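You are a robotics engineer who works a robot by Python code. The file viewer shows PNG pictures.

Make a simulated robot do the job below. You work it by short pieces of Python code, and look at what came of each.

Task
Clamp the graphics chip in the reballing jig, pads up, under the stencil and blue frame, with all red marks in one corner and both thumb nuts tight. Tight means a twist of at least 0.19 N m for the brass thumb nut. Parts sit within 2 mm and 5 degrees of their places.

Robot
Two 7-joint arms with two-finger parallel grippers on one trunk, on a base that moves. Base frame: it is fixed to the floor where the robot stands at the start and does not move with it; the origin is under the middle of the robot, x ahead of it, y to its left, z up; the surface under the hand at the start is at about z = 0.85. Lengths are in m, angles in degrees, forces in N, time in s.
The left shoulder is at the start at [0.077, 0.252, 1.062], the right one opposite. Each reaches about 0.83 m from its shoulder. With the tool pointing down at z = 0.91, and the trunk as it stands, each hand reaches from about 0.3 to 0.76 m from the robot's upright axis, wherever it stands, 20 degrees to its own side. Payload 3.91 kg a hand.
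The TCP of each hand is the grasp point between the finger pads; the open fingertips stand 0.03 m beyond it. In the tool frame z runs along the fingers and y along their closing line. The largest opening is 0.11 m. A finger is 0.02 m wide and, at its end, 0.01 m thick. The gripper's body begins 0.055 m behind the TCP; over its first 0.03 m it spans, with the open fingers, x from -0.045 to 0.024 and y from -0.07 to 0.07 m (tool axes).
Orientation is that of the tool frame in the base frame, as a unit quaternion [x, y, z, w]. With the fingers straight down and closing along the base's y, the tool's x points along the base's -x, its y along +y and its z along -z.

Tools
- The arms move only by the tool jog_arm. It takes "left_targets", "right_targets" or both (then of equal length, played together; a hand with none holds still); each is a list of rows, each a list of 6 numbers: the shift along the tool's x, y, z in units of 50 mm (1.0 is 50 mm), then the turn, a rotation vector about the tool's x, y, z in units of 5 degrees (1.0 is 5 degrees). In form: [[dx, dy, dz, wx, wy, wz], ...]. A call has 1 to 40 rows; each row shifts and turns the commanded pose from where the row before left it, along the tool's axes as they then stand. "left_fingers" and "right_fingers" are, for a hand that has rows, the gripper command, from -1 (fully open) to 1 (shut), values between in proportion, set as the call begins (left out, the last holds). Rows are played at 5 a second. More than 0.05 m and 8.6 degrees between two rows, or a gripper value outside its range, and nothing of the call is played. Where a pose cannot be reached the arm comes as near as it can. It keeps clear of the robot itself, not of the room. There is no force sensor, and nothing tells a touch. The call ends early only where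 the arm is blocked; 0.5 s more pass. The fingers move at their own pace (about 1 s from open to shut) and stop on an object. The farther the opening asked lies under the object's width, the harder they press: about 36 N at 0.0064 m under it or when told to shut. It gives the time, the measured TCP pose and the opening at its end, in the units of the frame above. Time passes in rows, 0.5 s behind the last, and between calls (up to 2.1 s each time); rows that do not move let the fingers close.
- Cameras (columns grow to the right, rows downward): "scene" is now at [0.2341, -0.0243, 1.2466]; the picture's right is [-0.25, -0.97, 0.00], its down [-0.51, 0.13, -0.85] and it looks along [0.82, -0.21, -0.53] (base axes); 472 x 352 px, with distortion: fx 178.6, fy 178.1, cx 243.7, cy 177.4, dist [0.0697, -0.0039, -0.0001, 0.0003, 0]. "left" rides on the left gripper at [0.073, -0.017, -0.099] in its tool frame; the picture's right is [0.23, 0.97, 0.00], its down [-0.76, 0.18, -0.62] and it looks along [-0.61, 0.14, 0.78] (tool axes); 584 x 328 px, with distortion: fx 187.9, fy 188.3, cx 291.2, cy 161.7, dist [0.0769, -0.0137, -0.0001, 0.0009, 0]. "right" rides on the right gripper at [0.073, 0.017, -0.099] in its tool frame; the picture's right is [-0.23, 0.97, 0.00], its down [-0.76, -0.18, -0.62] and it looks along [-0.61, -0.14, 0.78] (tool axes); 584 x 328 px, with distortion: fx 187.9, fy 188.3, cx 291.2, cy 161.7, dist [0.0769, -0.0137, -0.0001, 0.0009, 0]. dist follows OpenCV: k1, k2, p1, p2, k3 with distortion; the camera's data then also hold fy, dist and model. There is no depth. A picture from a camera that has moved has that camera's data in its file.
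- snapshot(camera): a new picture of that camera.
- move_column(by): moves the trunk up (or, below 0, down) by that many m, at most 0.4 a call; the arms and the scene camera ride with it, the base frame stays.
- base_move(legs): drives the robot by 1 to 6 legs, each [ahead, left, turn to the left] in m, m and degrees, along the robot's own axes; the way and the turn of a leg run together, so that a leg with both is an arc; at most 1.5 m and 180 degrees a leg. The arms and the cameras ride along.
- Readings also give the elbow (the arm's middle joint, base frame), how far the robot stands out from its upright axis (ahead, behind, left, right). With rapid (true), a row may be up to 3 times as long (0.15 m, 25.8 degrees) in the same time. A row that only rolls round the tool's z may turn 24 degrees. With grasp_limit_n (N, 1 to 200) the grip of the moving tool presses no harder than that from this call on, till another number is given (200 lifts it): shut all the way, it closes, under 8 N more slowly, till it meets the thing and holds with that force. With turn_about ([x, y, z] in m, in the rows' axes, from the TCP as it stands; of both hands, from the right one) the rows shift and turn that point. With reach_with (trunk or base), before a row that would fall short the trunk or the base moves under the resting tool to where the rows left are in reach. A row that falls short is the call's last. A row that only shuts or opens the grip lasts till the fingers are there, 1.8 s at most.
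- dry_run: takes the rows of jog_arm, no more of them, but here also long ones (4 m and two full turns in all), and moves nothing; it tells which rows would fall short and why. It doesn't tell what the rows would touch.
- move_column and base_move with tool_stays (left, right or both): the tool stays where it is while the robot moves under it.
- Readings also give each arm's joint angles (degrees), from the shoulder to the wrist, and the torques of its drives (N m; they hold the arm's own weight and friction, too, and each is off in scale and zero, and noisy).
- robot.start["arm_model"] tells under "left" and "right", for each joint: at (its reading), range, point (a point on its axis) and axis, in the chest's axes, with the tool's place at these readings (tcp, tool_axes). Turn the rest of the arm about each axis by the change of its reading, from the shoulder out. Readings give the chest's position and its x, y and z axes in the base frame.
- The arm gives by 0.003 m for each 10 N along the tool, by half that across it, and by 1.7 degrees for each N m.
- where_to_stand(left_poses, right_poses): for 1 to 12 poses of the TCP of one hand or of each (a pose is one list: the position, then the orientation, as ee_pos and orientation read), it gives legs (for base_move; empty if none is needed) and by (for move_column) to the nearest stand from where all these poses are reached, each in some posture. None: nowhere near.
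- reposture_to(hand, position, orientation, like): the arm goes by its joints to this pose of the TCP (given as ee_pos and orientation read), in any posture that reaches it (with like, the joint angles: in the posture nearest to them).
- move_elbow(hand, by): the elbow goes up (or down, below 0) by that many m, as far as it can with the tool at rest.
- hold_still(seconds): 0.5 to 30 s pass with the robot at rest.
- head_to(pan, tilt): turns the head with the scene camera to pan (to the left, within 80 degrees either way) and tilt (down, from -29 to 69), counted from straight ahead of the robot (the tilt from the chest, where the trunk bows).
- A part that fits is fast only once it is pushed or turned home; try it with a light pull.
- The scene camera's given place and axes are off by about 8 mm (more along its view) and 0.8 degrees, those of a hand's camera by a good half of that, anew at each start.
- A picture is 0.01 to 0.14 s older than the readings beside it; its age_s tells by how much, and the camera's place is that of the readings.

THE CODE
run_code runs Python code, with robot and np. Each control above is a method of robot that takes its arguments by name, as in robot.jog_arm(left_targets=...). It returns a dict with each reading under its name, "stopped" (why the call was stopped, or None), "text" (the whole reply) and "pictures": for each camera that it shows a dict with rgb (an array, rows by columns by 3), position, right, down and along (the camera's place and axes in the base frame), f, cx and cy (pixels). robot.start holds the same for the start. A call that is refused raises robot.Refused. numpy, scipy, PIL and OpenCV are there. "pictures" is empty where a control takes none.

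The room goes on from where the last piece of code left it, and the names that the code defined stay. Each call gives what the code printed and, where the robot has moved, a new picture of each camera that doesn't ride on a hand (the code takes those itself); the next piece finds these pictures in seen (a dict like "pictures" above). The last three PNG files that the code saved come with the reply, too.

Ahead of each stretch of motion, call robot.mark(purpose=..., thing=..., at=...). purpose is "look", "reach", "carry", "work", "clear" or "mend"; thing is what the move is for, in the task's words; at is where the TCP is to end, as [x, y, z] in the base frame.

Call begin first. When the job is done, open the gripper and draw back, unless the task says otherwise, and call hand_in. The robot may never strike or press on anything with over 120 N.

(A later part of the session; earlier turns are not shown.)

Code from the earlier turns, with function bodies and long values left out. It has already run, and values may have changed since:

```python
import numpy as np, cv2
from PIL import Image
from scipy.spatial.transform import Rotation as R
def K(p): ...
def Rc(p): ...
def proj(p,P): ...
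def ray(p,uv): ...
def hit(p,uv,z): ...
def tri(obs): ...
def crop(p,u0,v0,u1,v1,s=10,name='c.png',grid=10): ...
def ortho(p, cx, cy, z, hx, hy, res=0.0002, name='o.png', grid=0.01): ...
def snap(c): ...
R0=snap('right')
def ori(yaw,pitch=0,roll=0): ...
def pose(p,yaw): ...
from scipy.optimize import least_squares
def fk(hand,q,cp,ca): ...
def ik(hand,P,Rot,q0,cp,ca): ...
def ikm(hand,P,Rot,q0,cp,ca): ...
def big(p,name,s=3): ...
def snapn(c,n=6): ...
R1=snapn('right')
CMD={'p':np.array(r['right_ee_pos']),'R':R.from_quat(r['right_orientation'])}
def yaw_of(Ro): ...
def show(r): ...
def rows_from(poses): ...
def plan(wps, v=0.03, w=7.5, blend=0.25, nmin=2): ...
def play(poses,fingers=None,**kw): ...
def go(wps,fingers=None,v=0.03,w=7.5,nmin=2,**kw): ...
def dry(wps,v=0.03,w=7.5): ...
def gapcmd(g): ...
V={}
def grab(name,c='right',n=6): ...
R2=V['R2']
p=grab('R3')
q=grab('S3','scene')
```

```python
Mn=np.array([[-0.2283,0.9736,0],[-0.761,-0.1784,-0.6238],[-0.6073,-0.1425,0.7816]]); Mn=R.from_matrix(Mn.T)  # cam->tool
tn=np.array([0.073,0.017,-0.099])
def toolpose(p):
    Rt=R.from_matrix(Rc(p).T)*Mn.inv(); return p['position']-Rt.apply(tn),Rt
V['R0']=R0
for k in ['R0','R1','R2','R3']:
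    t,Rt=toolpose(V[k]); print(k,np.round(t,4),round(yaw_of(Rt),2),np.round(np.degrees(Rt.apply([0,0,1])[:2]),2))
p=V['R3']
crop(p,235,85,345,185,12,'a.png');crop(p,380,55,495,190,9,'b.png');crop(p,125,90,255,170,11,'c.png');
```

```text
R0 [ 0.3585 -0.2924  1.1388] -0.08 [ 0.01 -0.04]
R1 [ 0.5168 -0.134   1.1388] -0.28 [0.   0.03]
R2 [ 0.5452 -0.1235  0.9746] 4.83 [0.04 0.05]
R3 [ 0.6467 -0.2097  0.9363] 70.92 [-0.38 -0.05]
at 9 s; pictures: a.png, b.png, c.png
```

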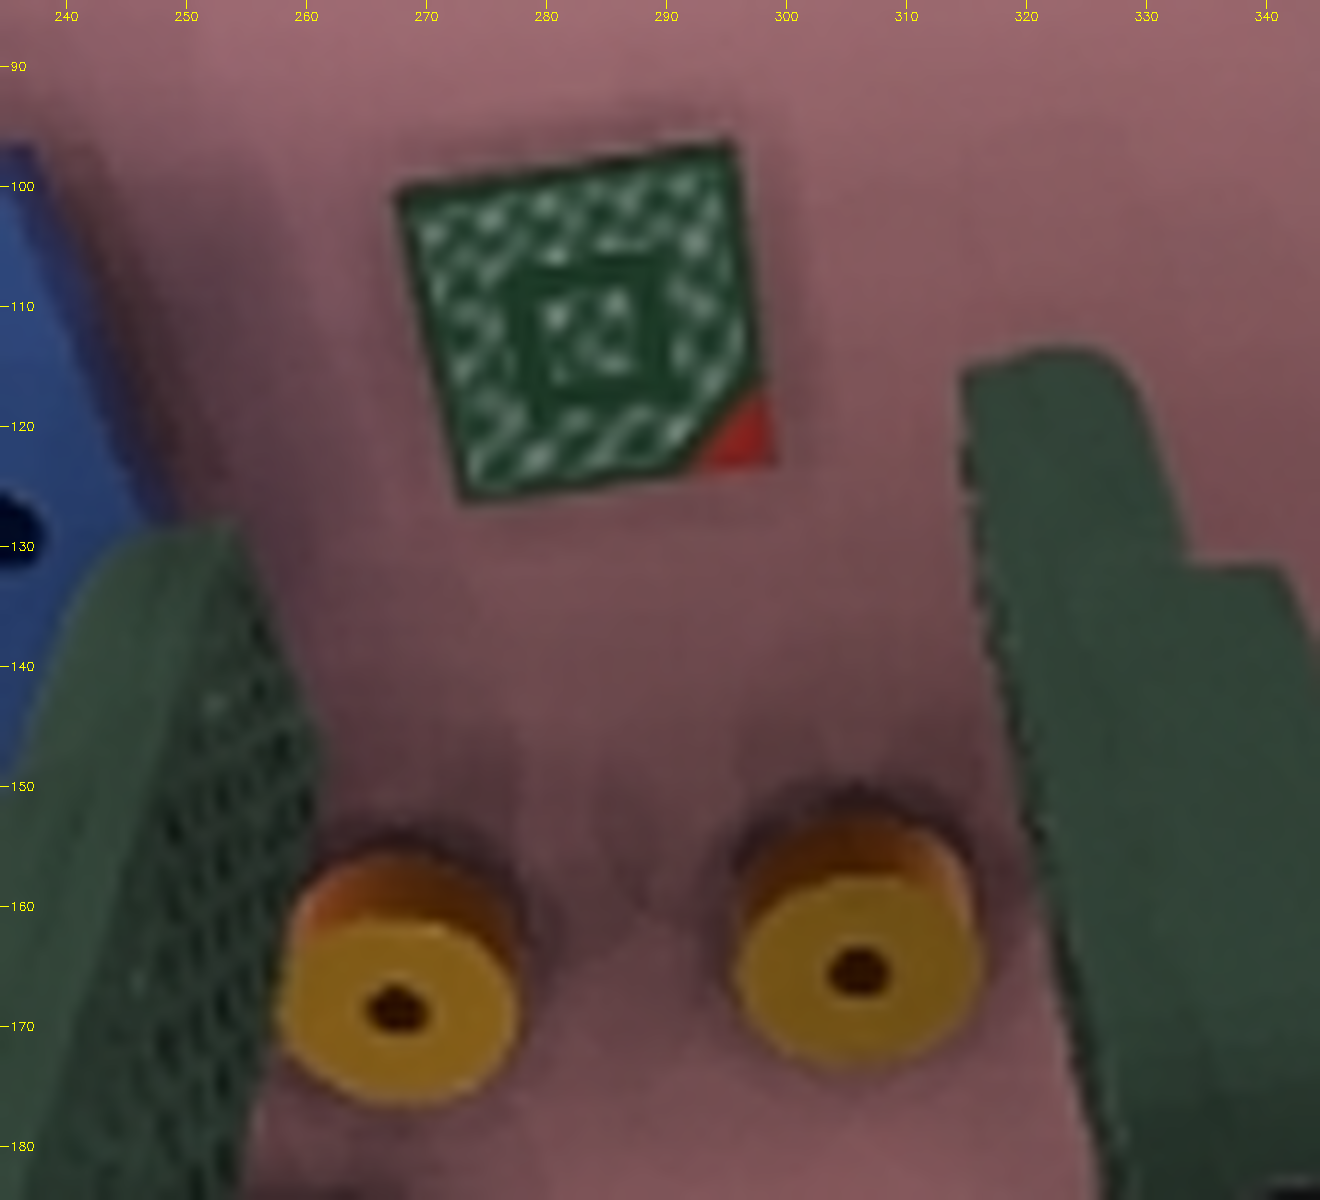

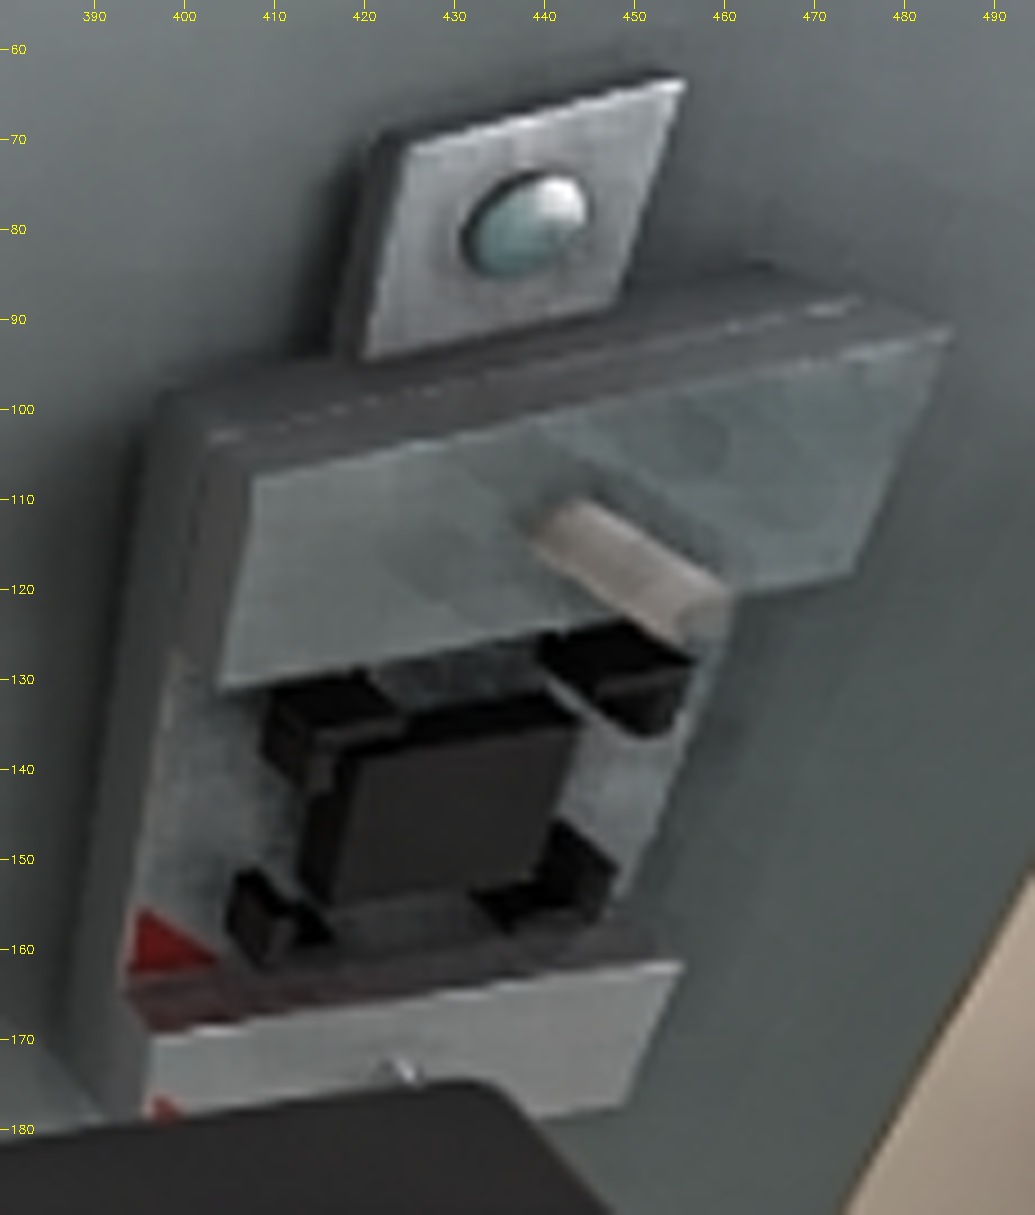

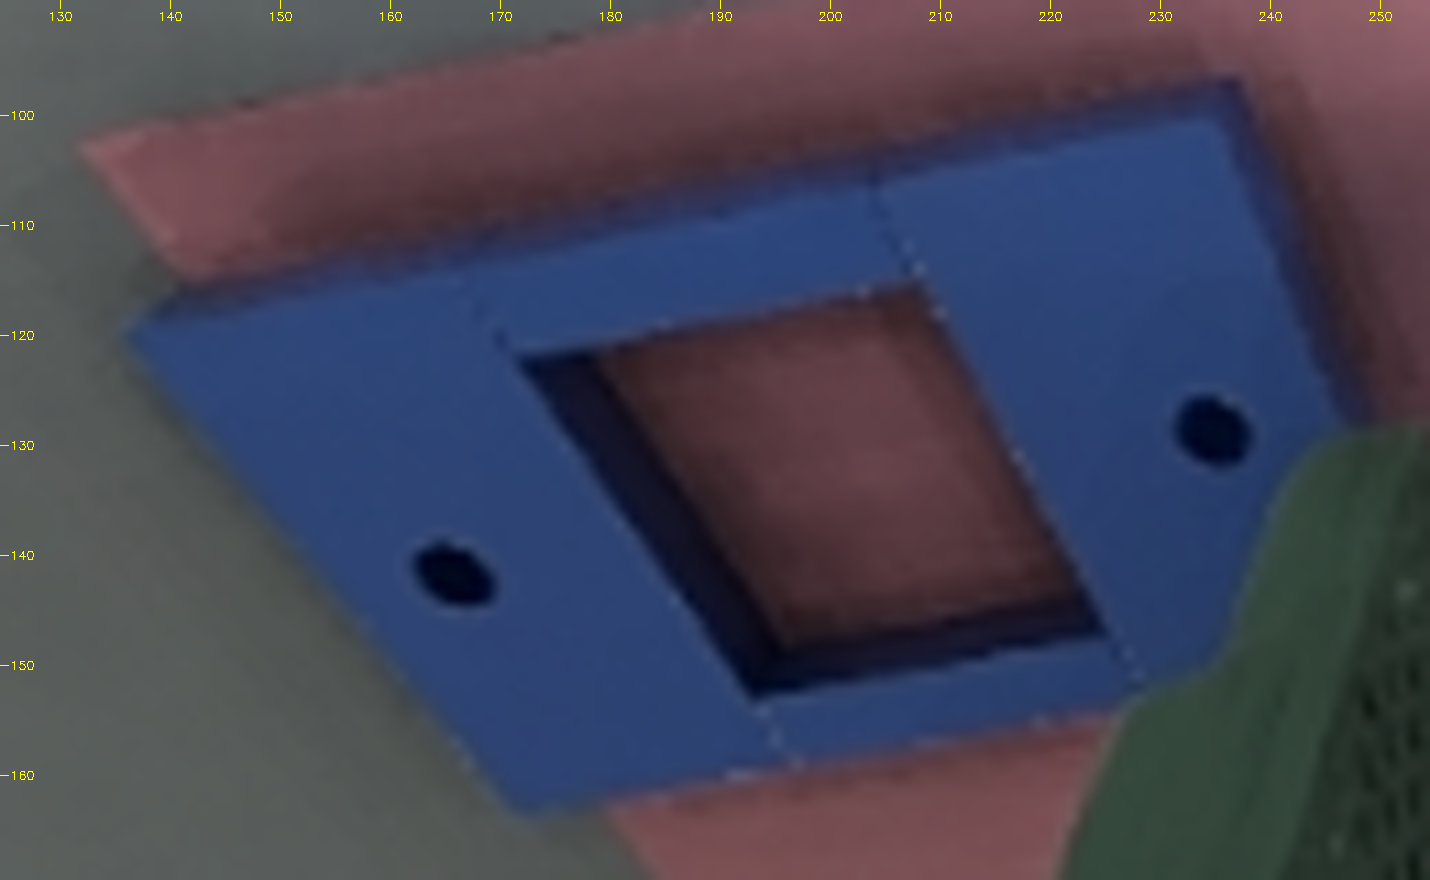

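```python
OBS={
'R0':{'chip':(343.7,170.5),'nut1':(370.8,172.7),'matNR':(336.3,149.5)},
'R1':{'rpNO':(284.5,50.9),'rpNI':(298.6,52.7),'rpFI':(294.6,88.6),'rpFO':(281.5,87.2),'lpNI':(327.8,57.1),'lpNO':(342.6,58.4),'lpFO':(333.4,93.5),'lpFI':(320.4,91.5),
 'matNR':(256.5,102.7),'matNL':(348.2,113.1),'matFR':(256.5,175.5),'chip':(273.0,132.4),'nut1':(301.9,133.5),'nut2':(296.9,150.0),'frN':(271.9,153.6),'frF':(270.4,175.9)},
'R2':{'rpNO':(263.7,50.6),'rpNI':(289.9,57.0),'rpFI':(279.9,114.3),'rpFO':(258.3,110.0),'lpNI':(340.6,69.4),'lpNO':(363.9,73.8),'lpFO':(341.7,125.9),'lpFI':(322.0,122.0),
 'tabN':(242.9,61.2),'tabF':(242.4,84.7),'matNR':(219.1,127.2),'matNL':(359.2,151.7),'chip':(245.7,168.8),'nut1':(288.7,175.1),'frN':(243.2,197.1)},
'R3':{'chip':(283.7,112.4),'nut1':(306.1,165.5),'nut2':(267.5,168.6),'frN':(234.8,128.7),'frF':(165.9,141.8),'matFR':(131.5,103.0),'matNR':(347.8,52.8),
 'rpFO':(407.5,107.7),'rpNO':(485.3,91.3),'rpNI':(474.3,117.9),'rpFI':(403.7,131.3),'lpFI':(396.2,169.6),'lpNI':(455.4,161.4),'lpNO':(449.1,177.3),'tabN':(455.7,63.3),'tabF':(424.8,70.9)}}
FING=[(0.1099,1,-1,(215.2,135.5)),(0.1099,-1,-1,(225.5,153.9)),(0.1099,1,1,(358.8,106.2)),(0.1099,-1,1,(358.8,128.5)),
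      (0.0457,1,1,(314.6,115.7)),(0.0457,1,-1,(253.8,127.6)),(0.0457,-1,-1,(261.6,146.6))]
def camfrom(p,t,Rt,m):
    q=dict(p); Rm=Rt*Mn*R.from_rotvec(m[3:6]); q['position']=t+Rt.apply(tn+m[:3]); q['right'],q['down'],q['along']=Rm.as_matrix().T; return q
def BA(OBS,usef=True,sp=0.0003,sr=0.05,verbose=True):
    names=sorted({n for o in OBS.values() for n in o if sum(n in oo for oo in OBS.values())>1}); views=list(OBS)
    X0=np.array([tri([(V[v],OBS[v][n]) for v in views if n in OBS[v]])[0] for n in names])
    TP={v:toolpose(V[v]) for v in views}
    def un(x): return x[:6],x[6:9],x[9:9+6*len(views)].reshape(-1,6),x[9+6*len(views):].reshape(-1,3)
    def f(x,det=False):
        m,fg,dv,X=un(x);res=[];D={}
        for i,v in enumerate(views):
            t,Rt=TP[v]; c=camfrom(V[v],t+dv[i,:3],R.from_rotvec(dv[i,3:])*Rt,m)
            ns=[n for n in OBS[v] if n in names]
            e=proj(c,X[[names.index(n) for n in ns]])-np.array([OBS[v][n] for n in ns]); res.append(e.ravel()/0.3); D[v]=dict(zip(ns,np.round(e,1).tolist()))
        c=camfrom(V['R1'],np.zeros(3),R.identity(),m)
        e=np.array([proj(c,[sx*(0.01+fg[0]),sy*(g/2+fg[1]),0.03+fg[2]])-uv for g,sx,sy,uv in FING]); D['f']=np.round(e,1).tolist()
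        if usef: res.append(e.ravel()/0.4)
        res+=[m[:3]/0.004,m[3:]/np.radians(0.5),fg/0.001,(dv[:,:3]/sp).ravel(),(dv[:,3:]/np.radians(sr)).ravel()]
        return D if det else np.concatenate(res)
    s=least_squares(f,np.r_[np.zeros(9+6*len(views)),X0.ravel()],x_scale=0.001,loss='soft_l1',f_scale=2)
    m,fg,dv,X=un(s.x); C=np.sqrt(np.diag(np.linalg.inv(s.jac.T@s.jac)))
    print('cost',round(s.cost,1),'m mm',np.round(m[:3]*1e3,2),'deg',np.round(np.degrees(m[3:]),2),'sd',np.round(C[:3]*1e3,2),np.round(np.degrees(C[3:6]),2),'fg',np.round(fg*1e3,2))
    if verbose:
        for v,d in zip(views,dv): print(v,np.round(d[:3]*1e3,2),np.round(np.degrees(d[3:]),2))
        for n,x in zip(names,X): print(n,np.round(x,4))
        print(f(s.x,True))
    return m,dict(zip(names,X)),dict(zip(views,dv))
BA(OBS,False,verbose=False)
MM,PT,DV=BA(OBS)
```

```text
cost 12.6 m mm [3.21 3.02 0.01] deg [-0.65  0.3  -0.68] sd [1.14 0.9  4.  ] [0.15 0.16 0.2 ] fg [-0.  0. -0.]
cost 19.7 m mm [ 0.66  3.62 -2.42] deg [-0.39  0.35 -0.54] sd [0.58 0.43 1.26] [0.12 0.11 0.12] fg [-0.76  1.01  0.12]
R0 [0.04 0.28 0.09] [ 0.04 -0.02  0.03]
R1 [ 0.08 -0.5  -0.03] [-0.05  0.   -0.01]
R2 [-0.65  0.12 -0.07] [0.01 0.02 0.01]
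R3 [0.37 0.02 0.01] [-0.   -0.01 -0.03]
chip [ 0.6534 -0.2059  0.8529]
frF [ 0.7727 -0.2471  0.8673]
frN [ 0.7019 -0.2219  0.8668]
lpFI [ 0.5773 -0.0872  0.8735]
lpFO [ 0.5887 -0.063   0.8681]
lpNI [ 0.5233 -0.0682  0.8744]
lpNO [ 0.5309 -0.0451  0.8741]
matFR [ 0.7743 -0.2893  0.8537]
matNL [ 0.6459 -0.0322  0.8495]
matNR [ 0.5786 -0.2204  0.8512]
nut1 [ 0.6643 -0.1395  0.8649]
nut2 [ 0.7067 -0.1598  0.8647]
rpFI [ 0.5604 -0.1346  0.8742]
rpFO [ 0.5526 -0.1578  0.8739]
rpNI [ 0.5059 -0.1156  0.8738]
rpNO [ 0.4981 -0.1386  0.8734]
tabF [ 0.5289 -0.1725  0.8562]
tabN [ 0.5069 -0.1648  0.8558]
{'R0': {'chip': [0.3, 0.2], 'nut1': [0.1, -0.0], 'matNR': [0.3, -0.0]}, 'R1': {'rpNO': [-0.2, 0.1], 'rpNI': [0.0, 0.1], 'rpFI': [-0.2, -0.0], 'rpFO': [-0.0, -0.0], 'lpNI': [0.3, 0.0], 'lpNO': [-0.5, -0.0], 'lpFO': [-0.0, 0.0], 'lpFI': [0.1, 0.1], 'matNR': [-0.1, 0.2], 'matNL': [0.1, -0.0], 'matFR': [-0.0, -0.2], 'chip': [0.0, 0.1], 'nut1': [-0.1, 0.1], 'nut2': [-0.0, -0.0], 'frN': [-0.0, -0.1], 'frF': [-0.0, -0.2]}, 'R2': {'rpNO': [0.2, -0.0], 'rpNI': [-0.2, -0.3], 'rpFI': [-0.1, -0.2], 'rpFO': [0.0, 0.0], 'lpNI': [-0.1, -0.0], 'lpNO': [0.2, 0.0], 'lpFO': [0.0, -0.0], 'lpFI': [0.0, 0.1], 'tabN': [-0.0, -0.0], 'tabF': [-0.2, -0.1], 'matNR': [0.1, -0.1], 'matNL': [-0.0, 0.0], 'chip': [0.2, 0.2], 'nut1': [-0.0, -0.0], 'frN': [-0.0, 0.0]}, 'R3': {'chip': [0.1, -0.4], 'nut1': [-0.0, -0.0], 'nut2': [-0.0, 0.0], 'frN': [-0.0, 0.0], 'frF': [-0.0, 0.0], 'matFR': [-0.1, 0.0], 'matNR': [-0.0, -0.1], 'rpFO': [0.0, -0.0], 'rpNO': [0.0, -0.1], 'rpNI': [-0.1, 0.2], 'rpFI': [-0.1, 0.2], 'lpFI': [0.1, -0.2], 'lpNI': [0.0, 0.0], 'lpNO': [-0.0, 0.0], 'tabN': [-0.0, 0.0], 'tabF': [-0.1, 0.1]}, 'f': [[0.4, -0.1], [0.2, -0.3], [0.3, -0.1], [0.0, 0.0], [-0.2, -0.1], [0.1, 0.3], [-0.2, 0.5]]}
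at 9 s; pictures: none, as the robot has not moved
```

```python
def cal(k,useDV=True):
    p=V[k] if isinstance(k,str) else k
    t,Rt=toolpose(p)
    if useDV and isinstance(k,str) and k in DV: t=t+DV[k][:3]; Rt=R.from_rotvec(DV[k][3:])*Rt
    return camfrom(p,t,Rt,MM)
def orth(p,c,ang,h1,h2,res=0.0001,name=None,grid=0.005,gain=1.0,gamma=1.0):
    # local top view about c: up = direction ang, left = ang+90; labels in mm
    e1=np.array([np.cos(np.radians(ang)),np.sin(np.radians(ang)),0]);e2=np.array([-e1[1],e1[0],0])
    n=int(round(2*h1/res));m=int(round(2*h2/res))
    a=h1-(np.arange(n)+.5)*res;b=h2-(np.arange(m)+.5)*res
    P=np.array(c)+a[:,None,None]*e1+b[None,:,None]*e2
    uv=proj(p,P).astype(np.float32); im=cv2.remap(p['rgb'],uv[...,0],uv[...,1],cv2.INTER_CUBIC)
    im=np.clip(255*(im/255.*gain)**gamma,0,255).astype(np.uint8)
    if grid:
        A=np.arange(-int(h1/grid),int(h1/grid)+1)*grid;B=np.arange(-int(h2/grid),int(h2/grid)+1)*grid
        for x in A:
            r_=int((h1-x)/res); cv2.putText(im,f'{x*1e3:.0f}',(2,r_+4),0,0.4,(255,255,0),1)
            for y in B: cv2.circle(im,(int((h2-y)/res),r_),1,(0,255,255),-1)
        for y in B: cv2.putText(im,f'{y*1e3:.0f}',(int((h2-y)/res)-8,12),0,0.4,(255,255,0),1)
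    if name: Image.fromarray(im).save(name)
    return im
def save(ims,name,ax=1): Image.fromarray(np.concatenate(ims,ax)).save(name)
JC=np.mean([PT[k] for k in ['lpFI','lpNI','rpFI','rpNI']],0); d=PT['lpNO']-PT['rpNO']; JA=np.degrees(np.arctan2(d[1],d[0]))-90
print(JC,JA)
save([orth(cal(k),JC-[0,0,0.001],JA,0.033,0.055,0.0001,gamma=0.6) for k in ['R2','R3']],'a.png',0)
save([orth(cal(k),PT['chip'],-19,0.02,0.02,0.00007) for k in ['R2','R3']],'b.png')
p=dict(V['R3']);p['rgb']=(255*(p['rgb']/255.)**0.5).astype(np.uint8);crop(p,395,115,465,170,20,'c.png');
```

```text
[ 0.54173491 -0.10140004  0.87396422] -19.35313824065159
at 9 s; pictures: a.png, b.png, c.png
```

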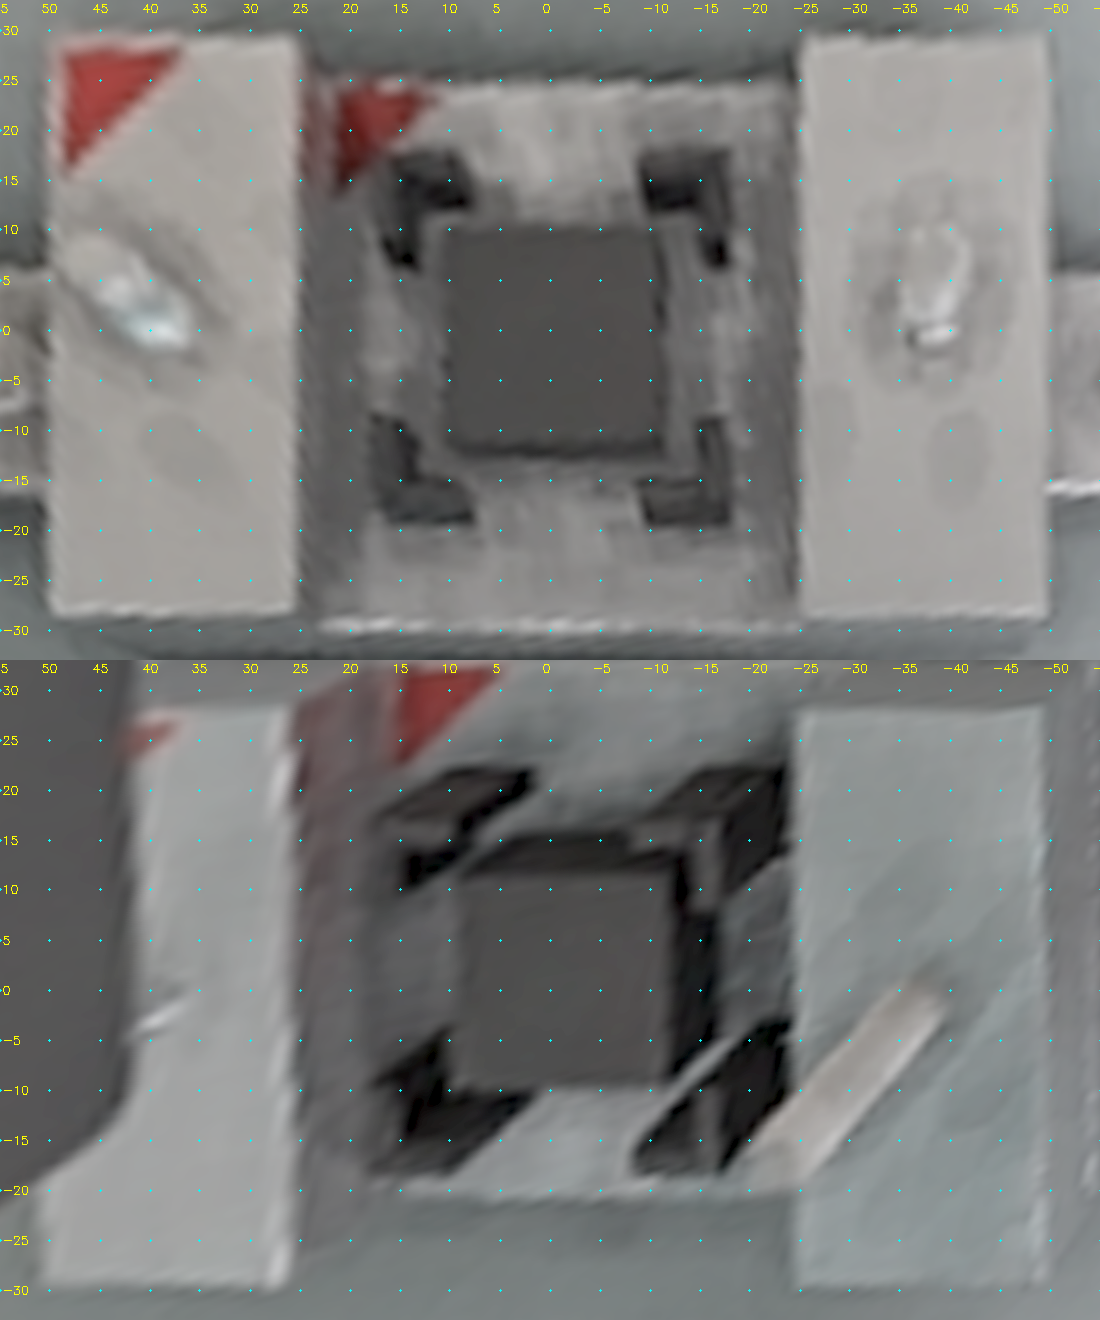

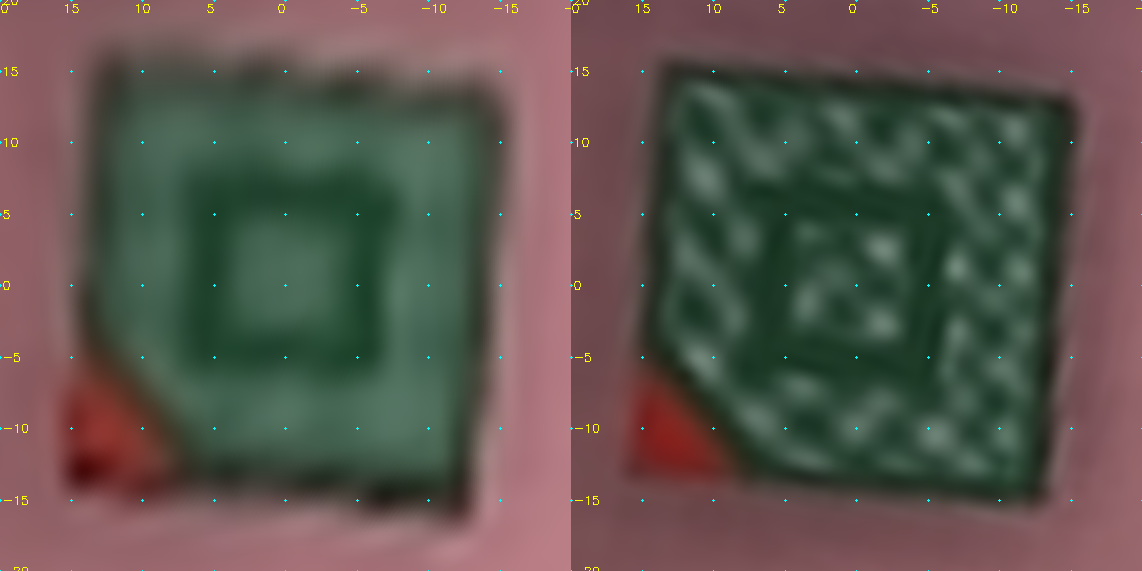

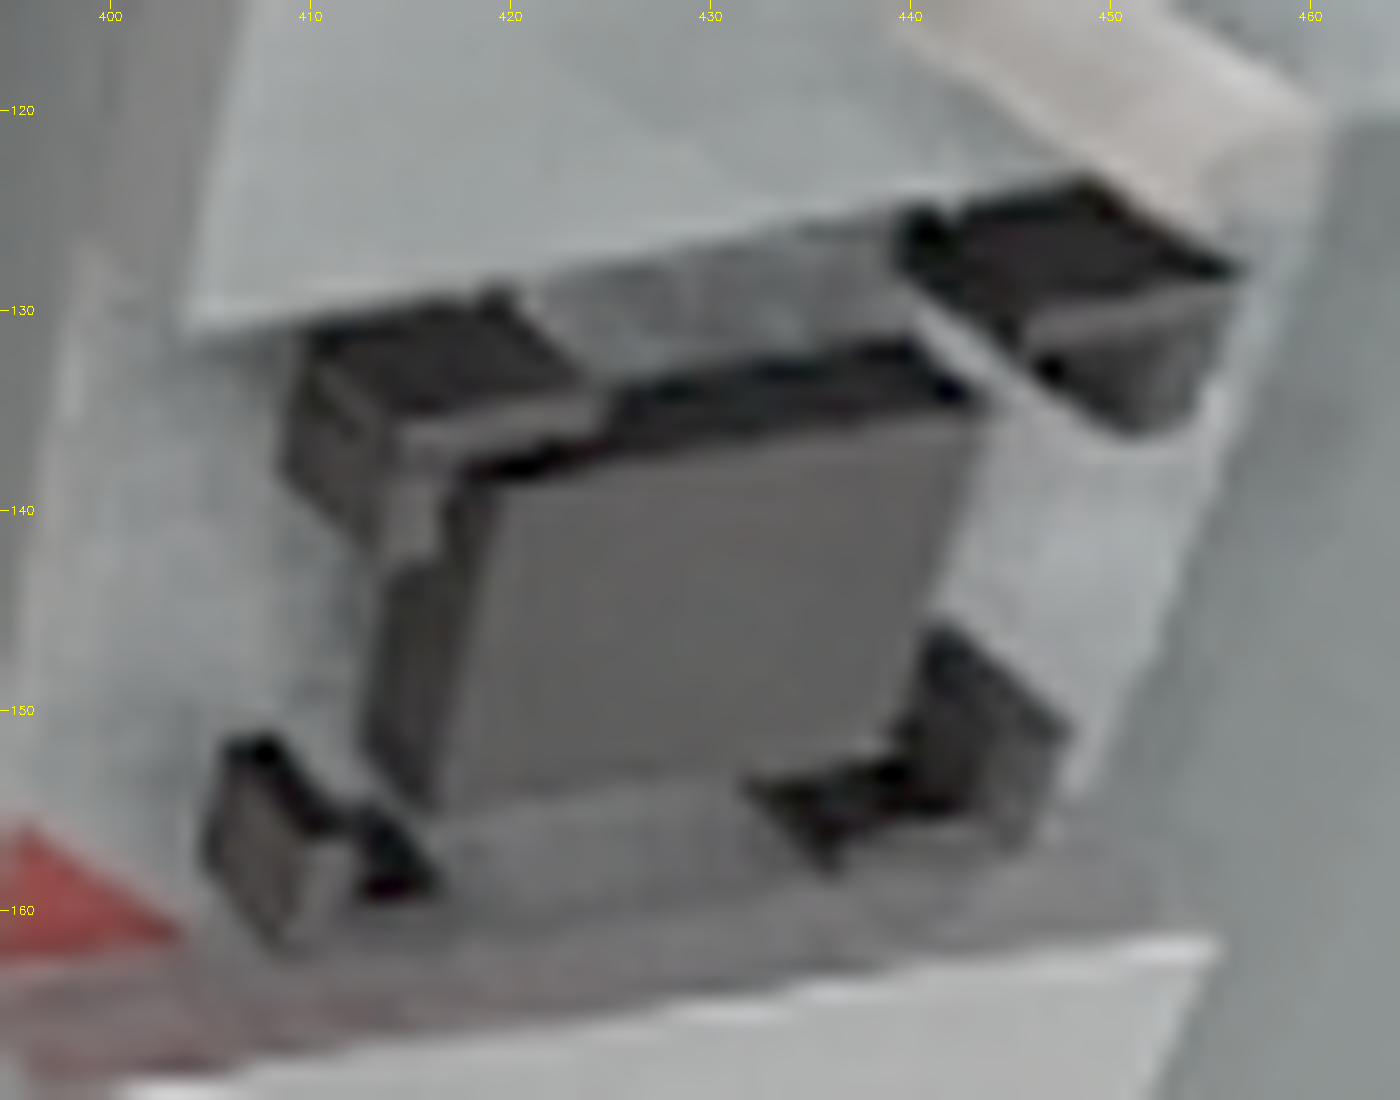

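```python
def meas():
    return toolpose(snap('right'))
def rep(k):
    t,Rt=toolpose(V[k]); print(k,'tool',np.round(t,4),'yaw',round(yaw_of(Rt),2),'tilt',np.round(np.degrees(Rt.apply([0,0,1])[:2]),2),'| -cmd',np.round((t-CMD['p'])*1e3,2),np.round(np.degrees((Rt*CMD['R'].inv()).as_rotvec()),2))
def corr(P,Q,k=1.0):
    t,Rt=meas(); e=t-CMD['p']; er=(Rt*CMD['R'].inv()).as_rotvec()
    return np.array(P,float)-k*e, R.from_rotvec(-k*er)*Q
robot.mark(purpose='reach',thing='graphics chip',at=[0.6536,-0.2054,0.881])
r=go([corr([0.6536,-0.2054,0.886],ori(66.2),0.6)],fingers=gapcmd(0.039),v=0.02)
p=grab('R4');rep('R4');crop(p,230,90,350,190,11,'a.png');big(p,'b.png')
```

```text
t 10.6 stop None pos [0.6542, -0.2058, 0.8867] yaw 66.33 tilt [ 0.32 -0.07] gap 0.0396 | meas-cmd mm [-0.2 -0.2  1.5] deg [-0.1  -0.09  0.08]
   q [-14.3, 126.5, 33.8, 106.2, 109.5, -66.4, -30.3] tau [13.03, 4.36, 5.39, -1.13, -0.17, -0.14, -0.04] chest [0.2191, 0.1593, 1.0732]
R4 tool [ 0.6554 -0.2065  0.8877] yaw 66.32 tilt [ 0.31 -0.14] | -cmd [ 1.02 -0.97  2.47] [-0.17 -0.08  0.08]
at 11 s; pictures: scene, a.png, b.png
```

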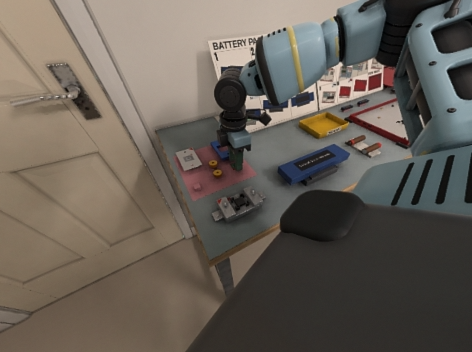

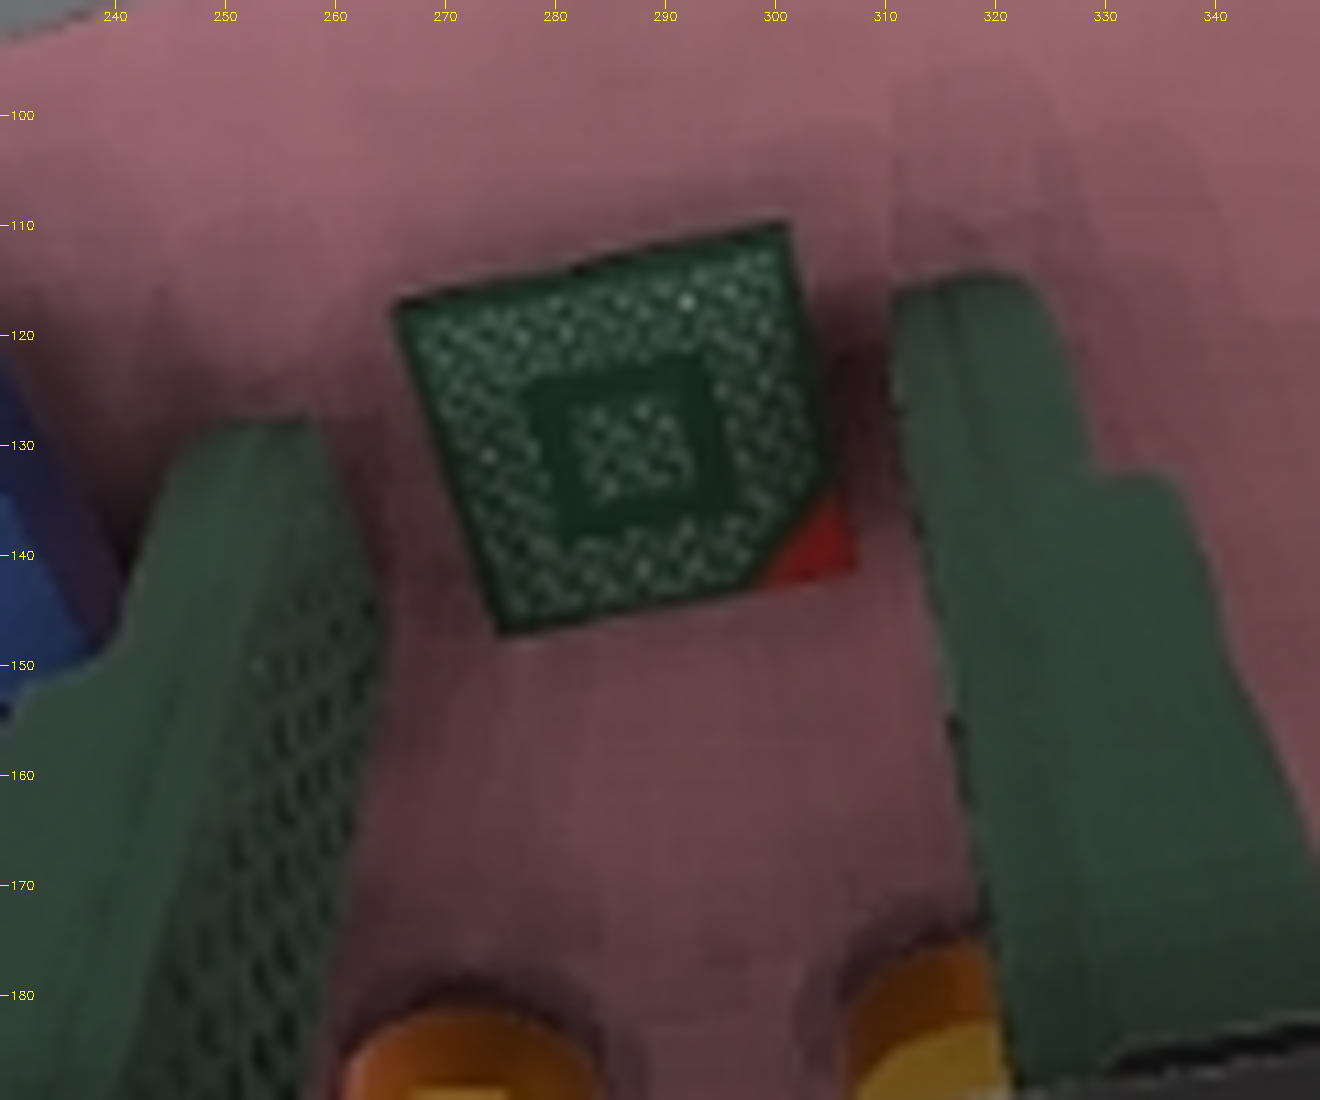

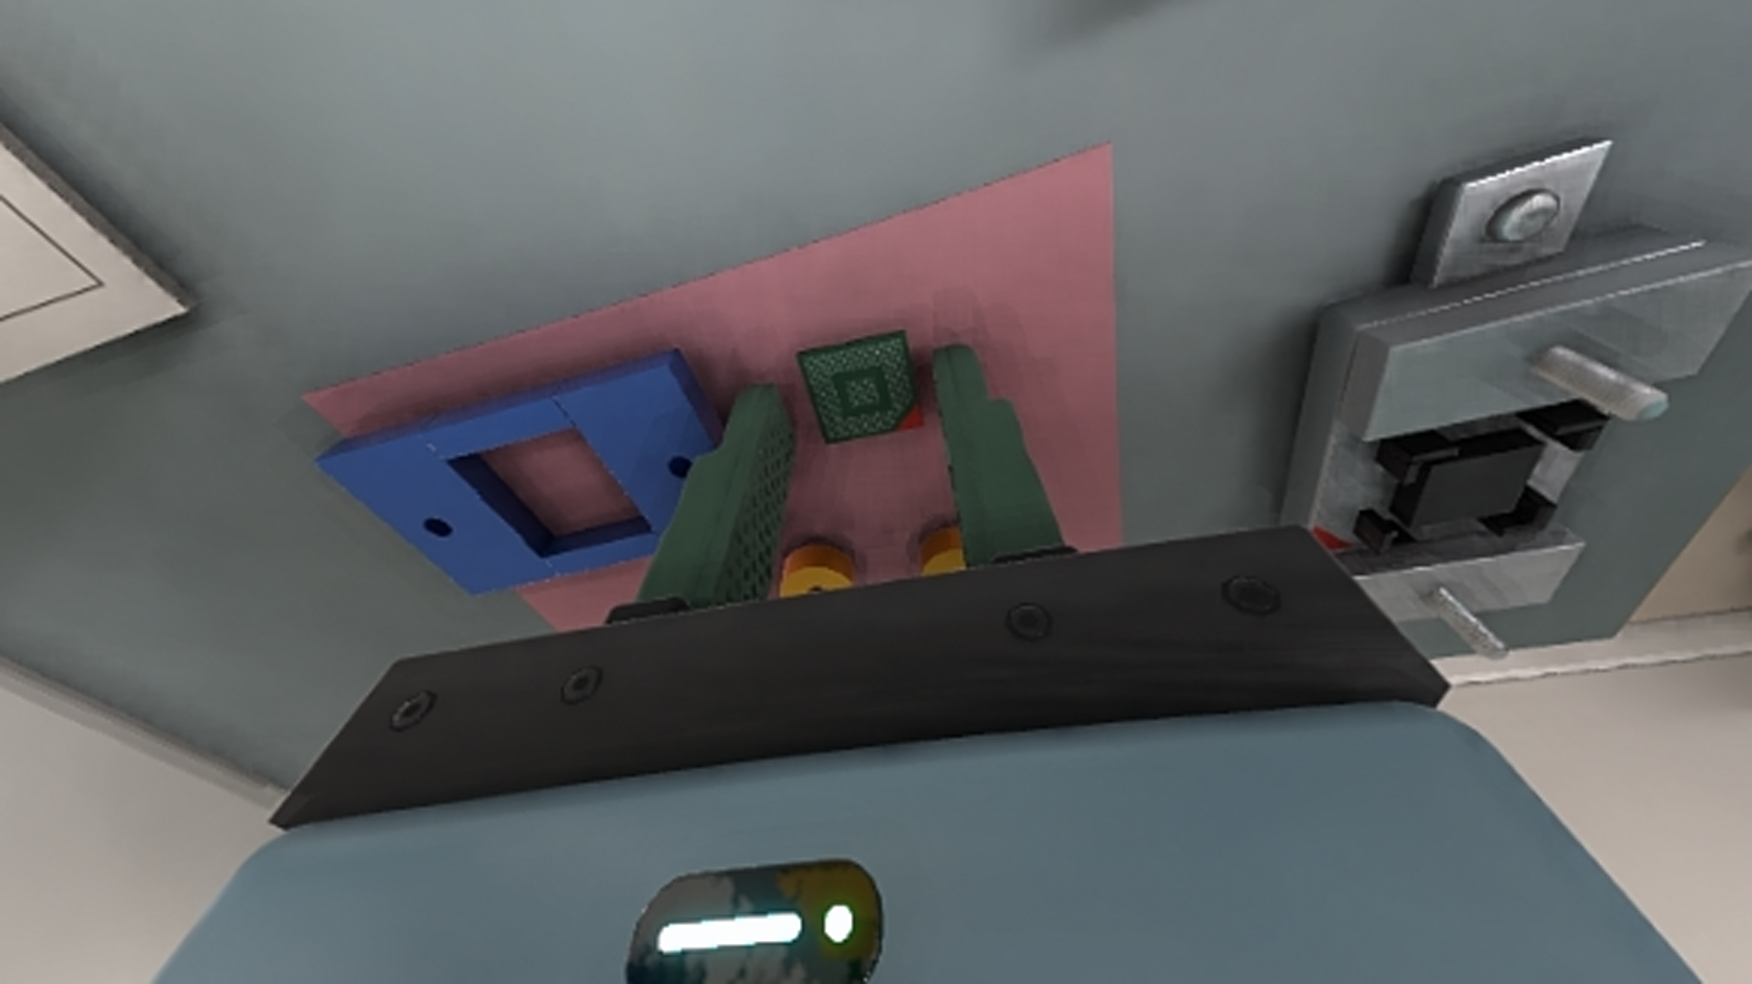

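```python
p=V['R4']
crop(p,440,38,584,130,10,'a.png');crop(p,430,110,570,225,10,'b.png');crop(p,95,105,245,205,10,'c.png');
```

```text
at 11 s; pictures: a.png, b.png, c.png
```

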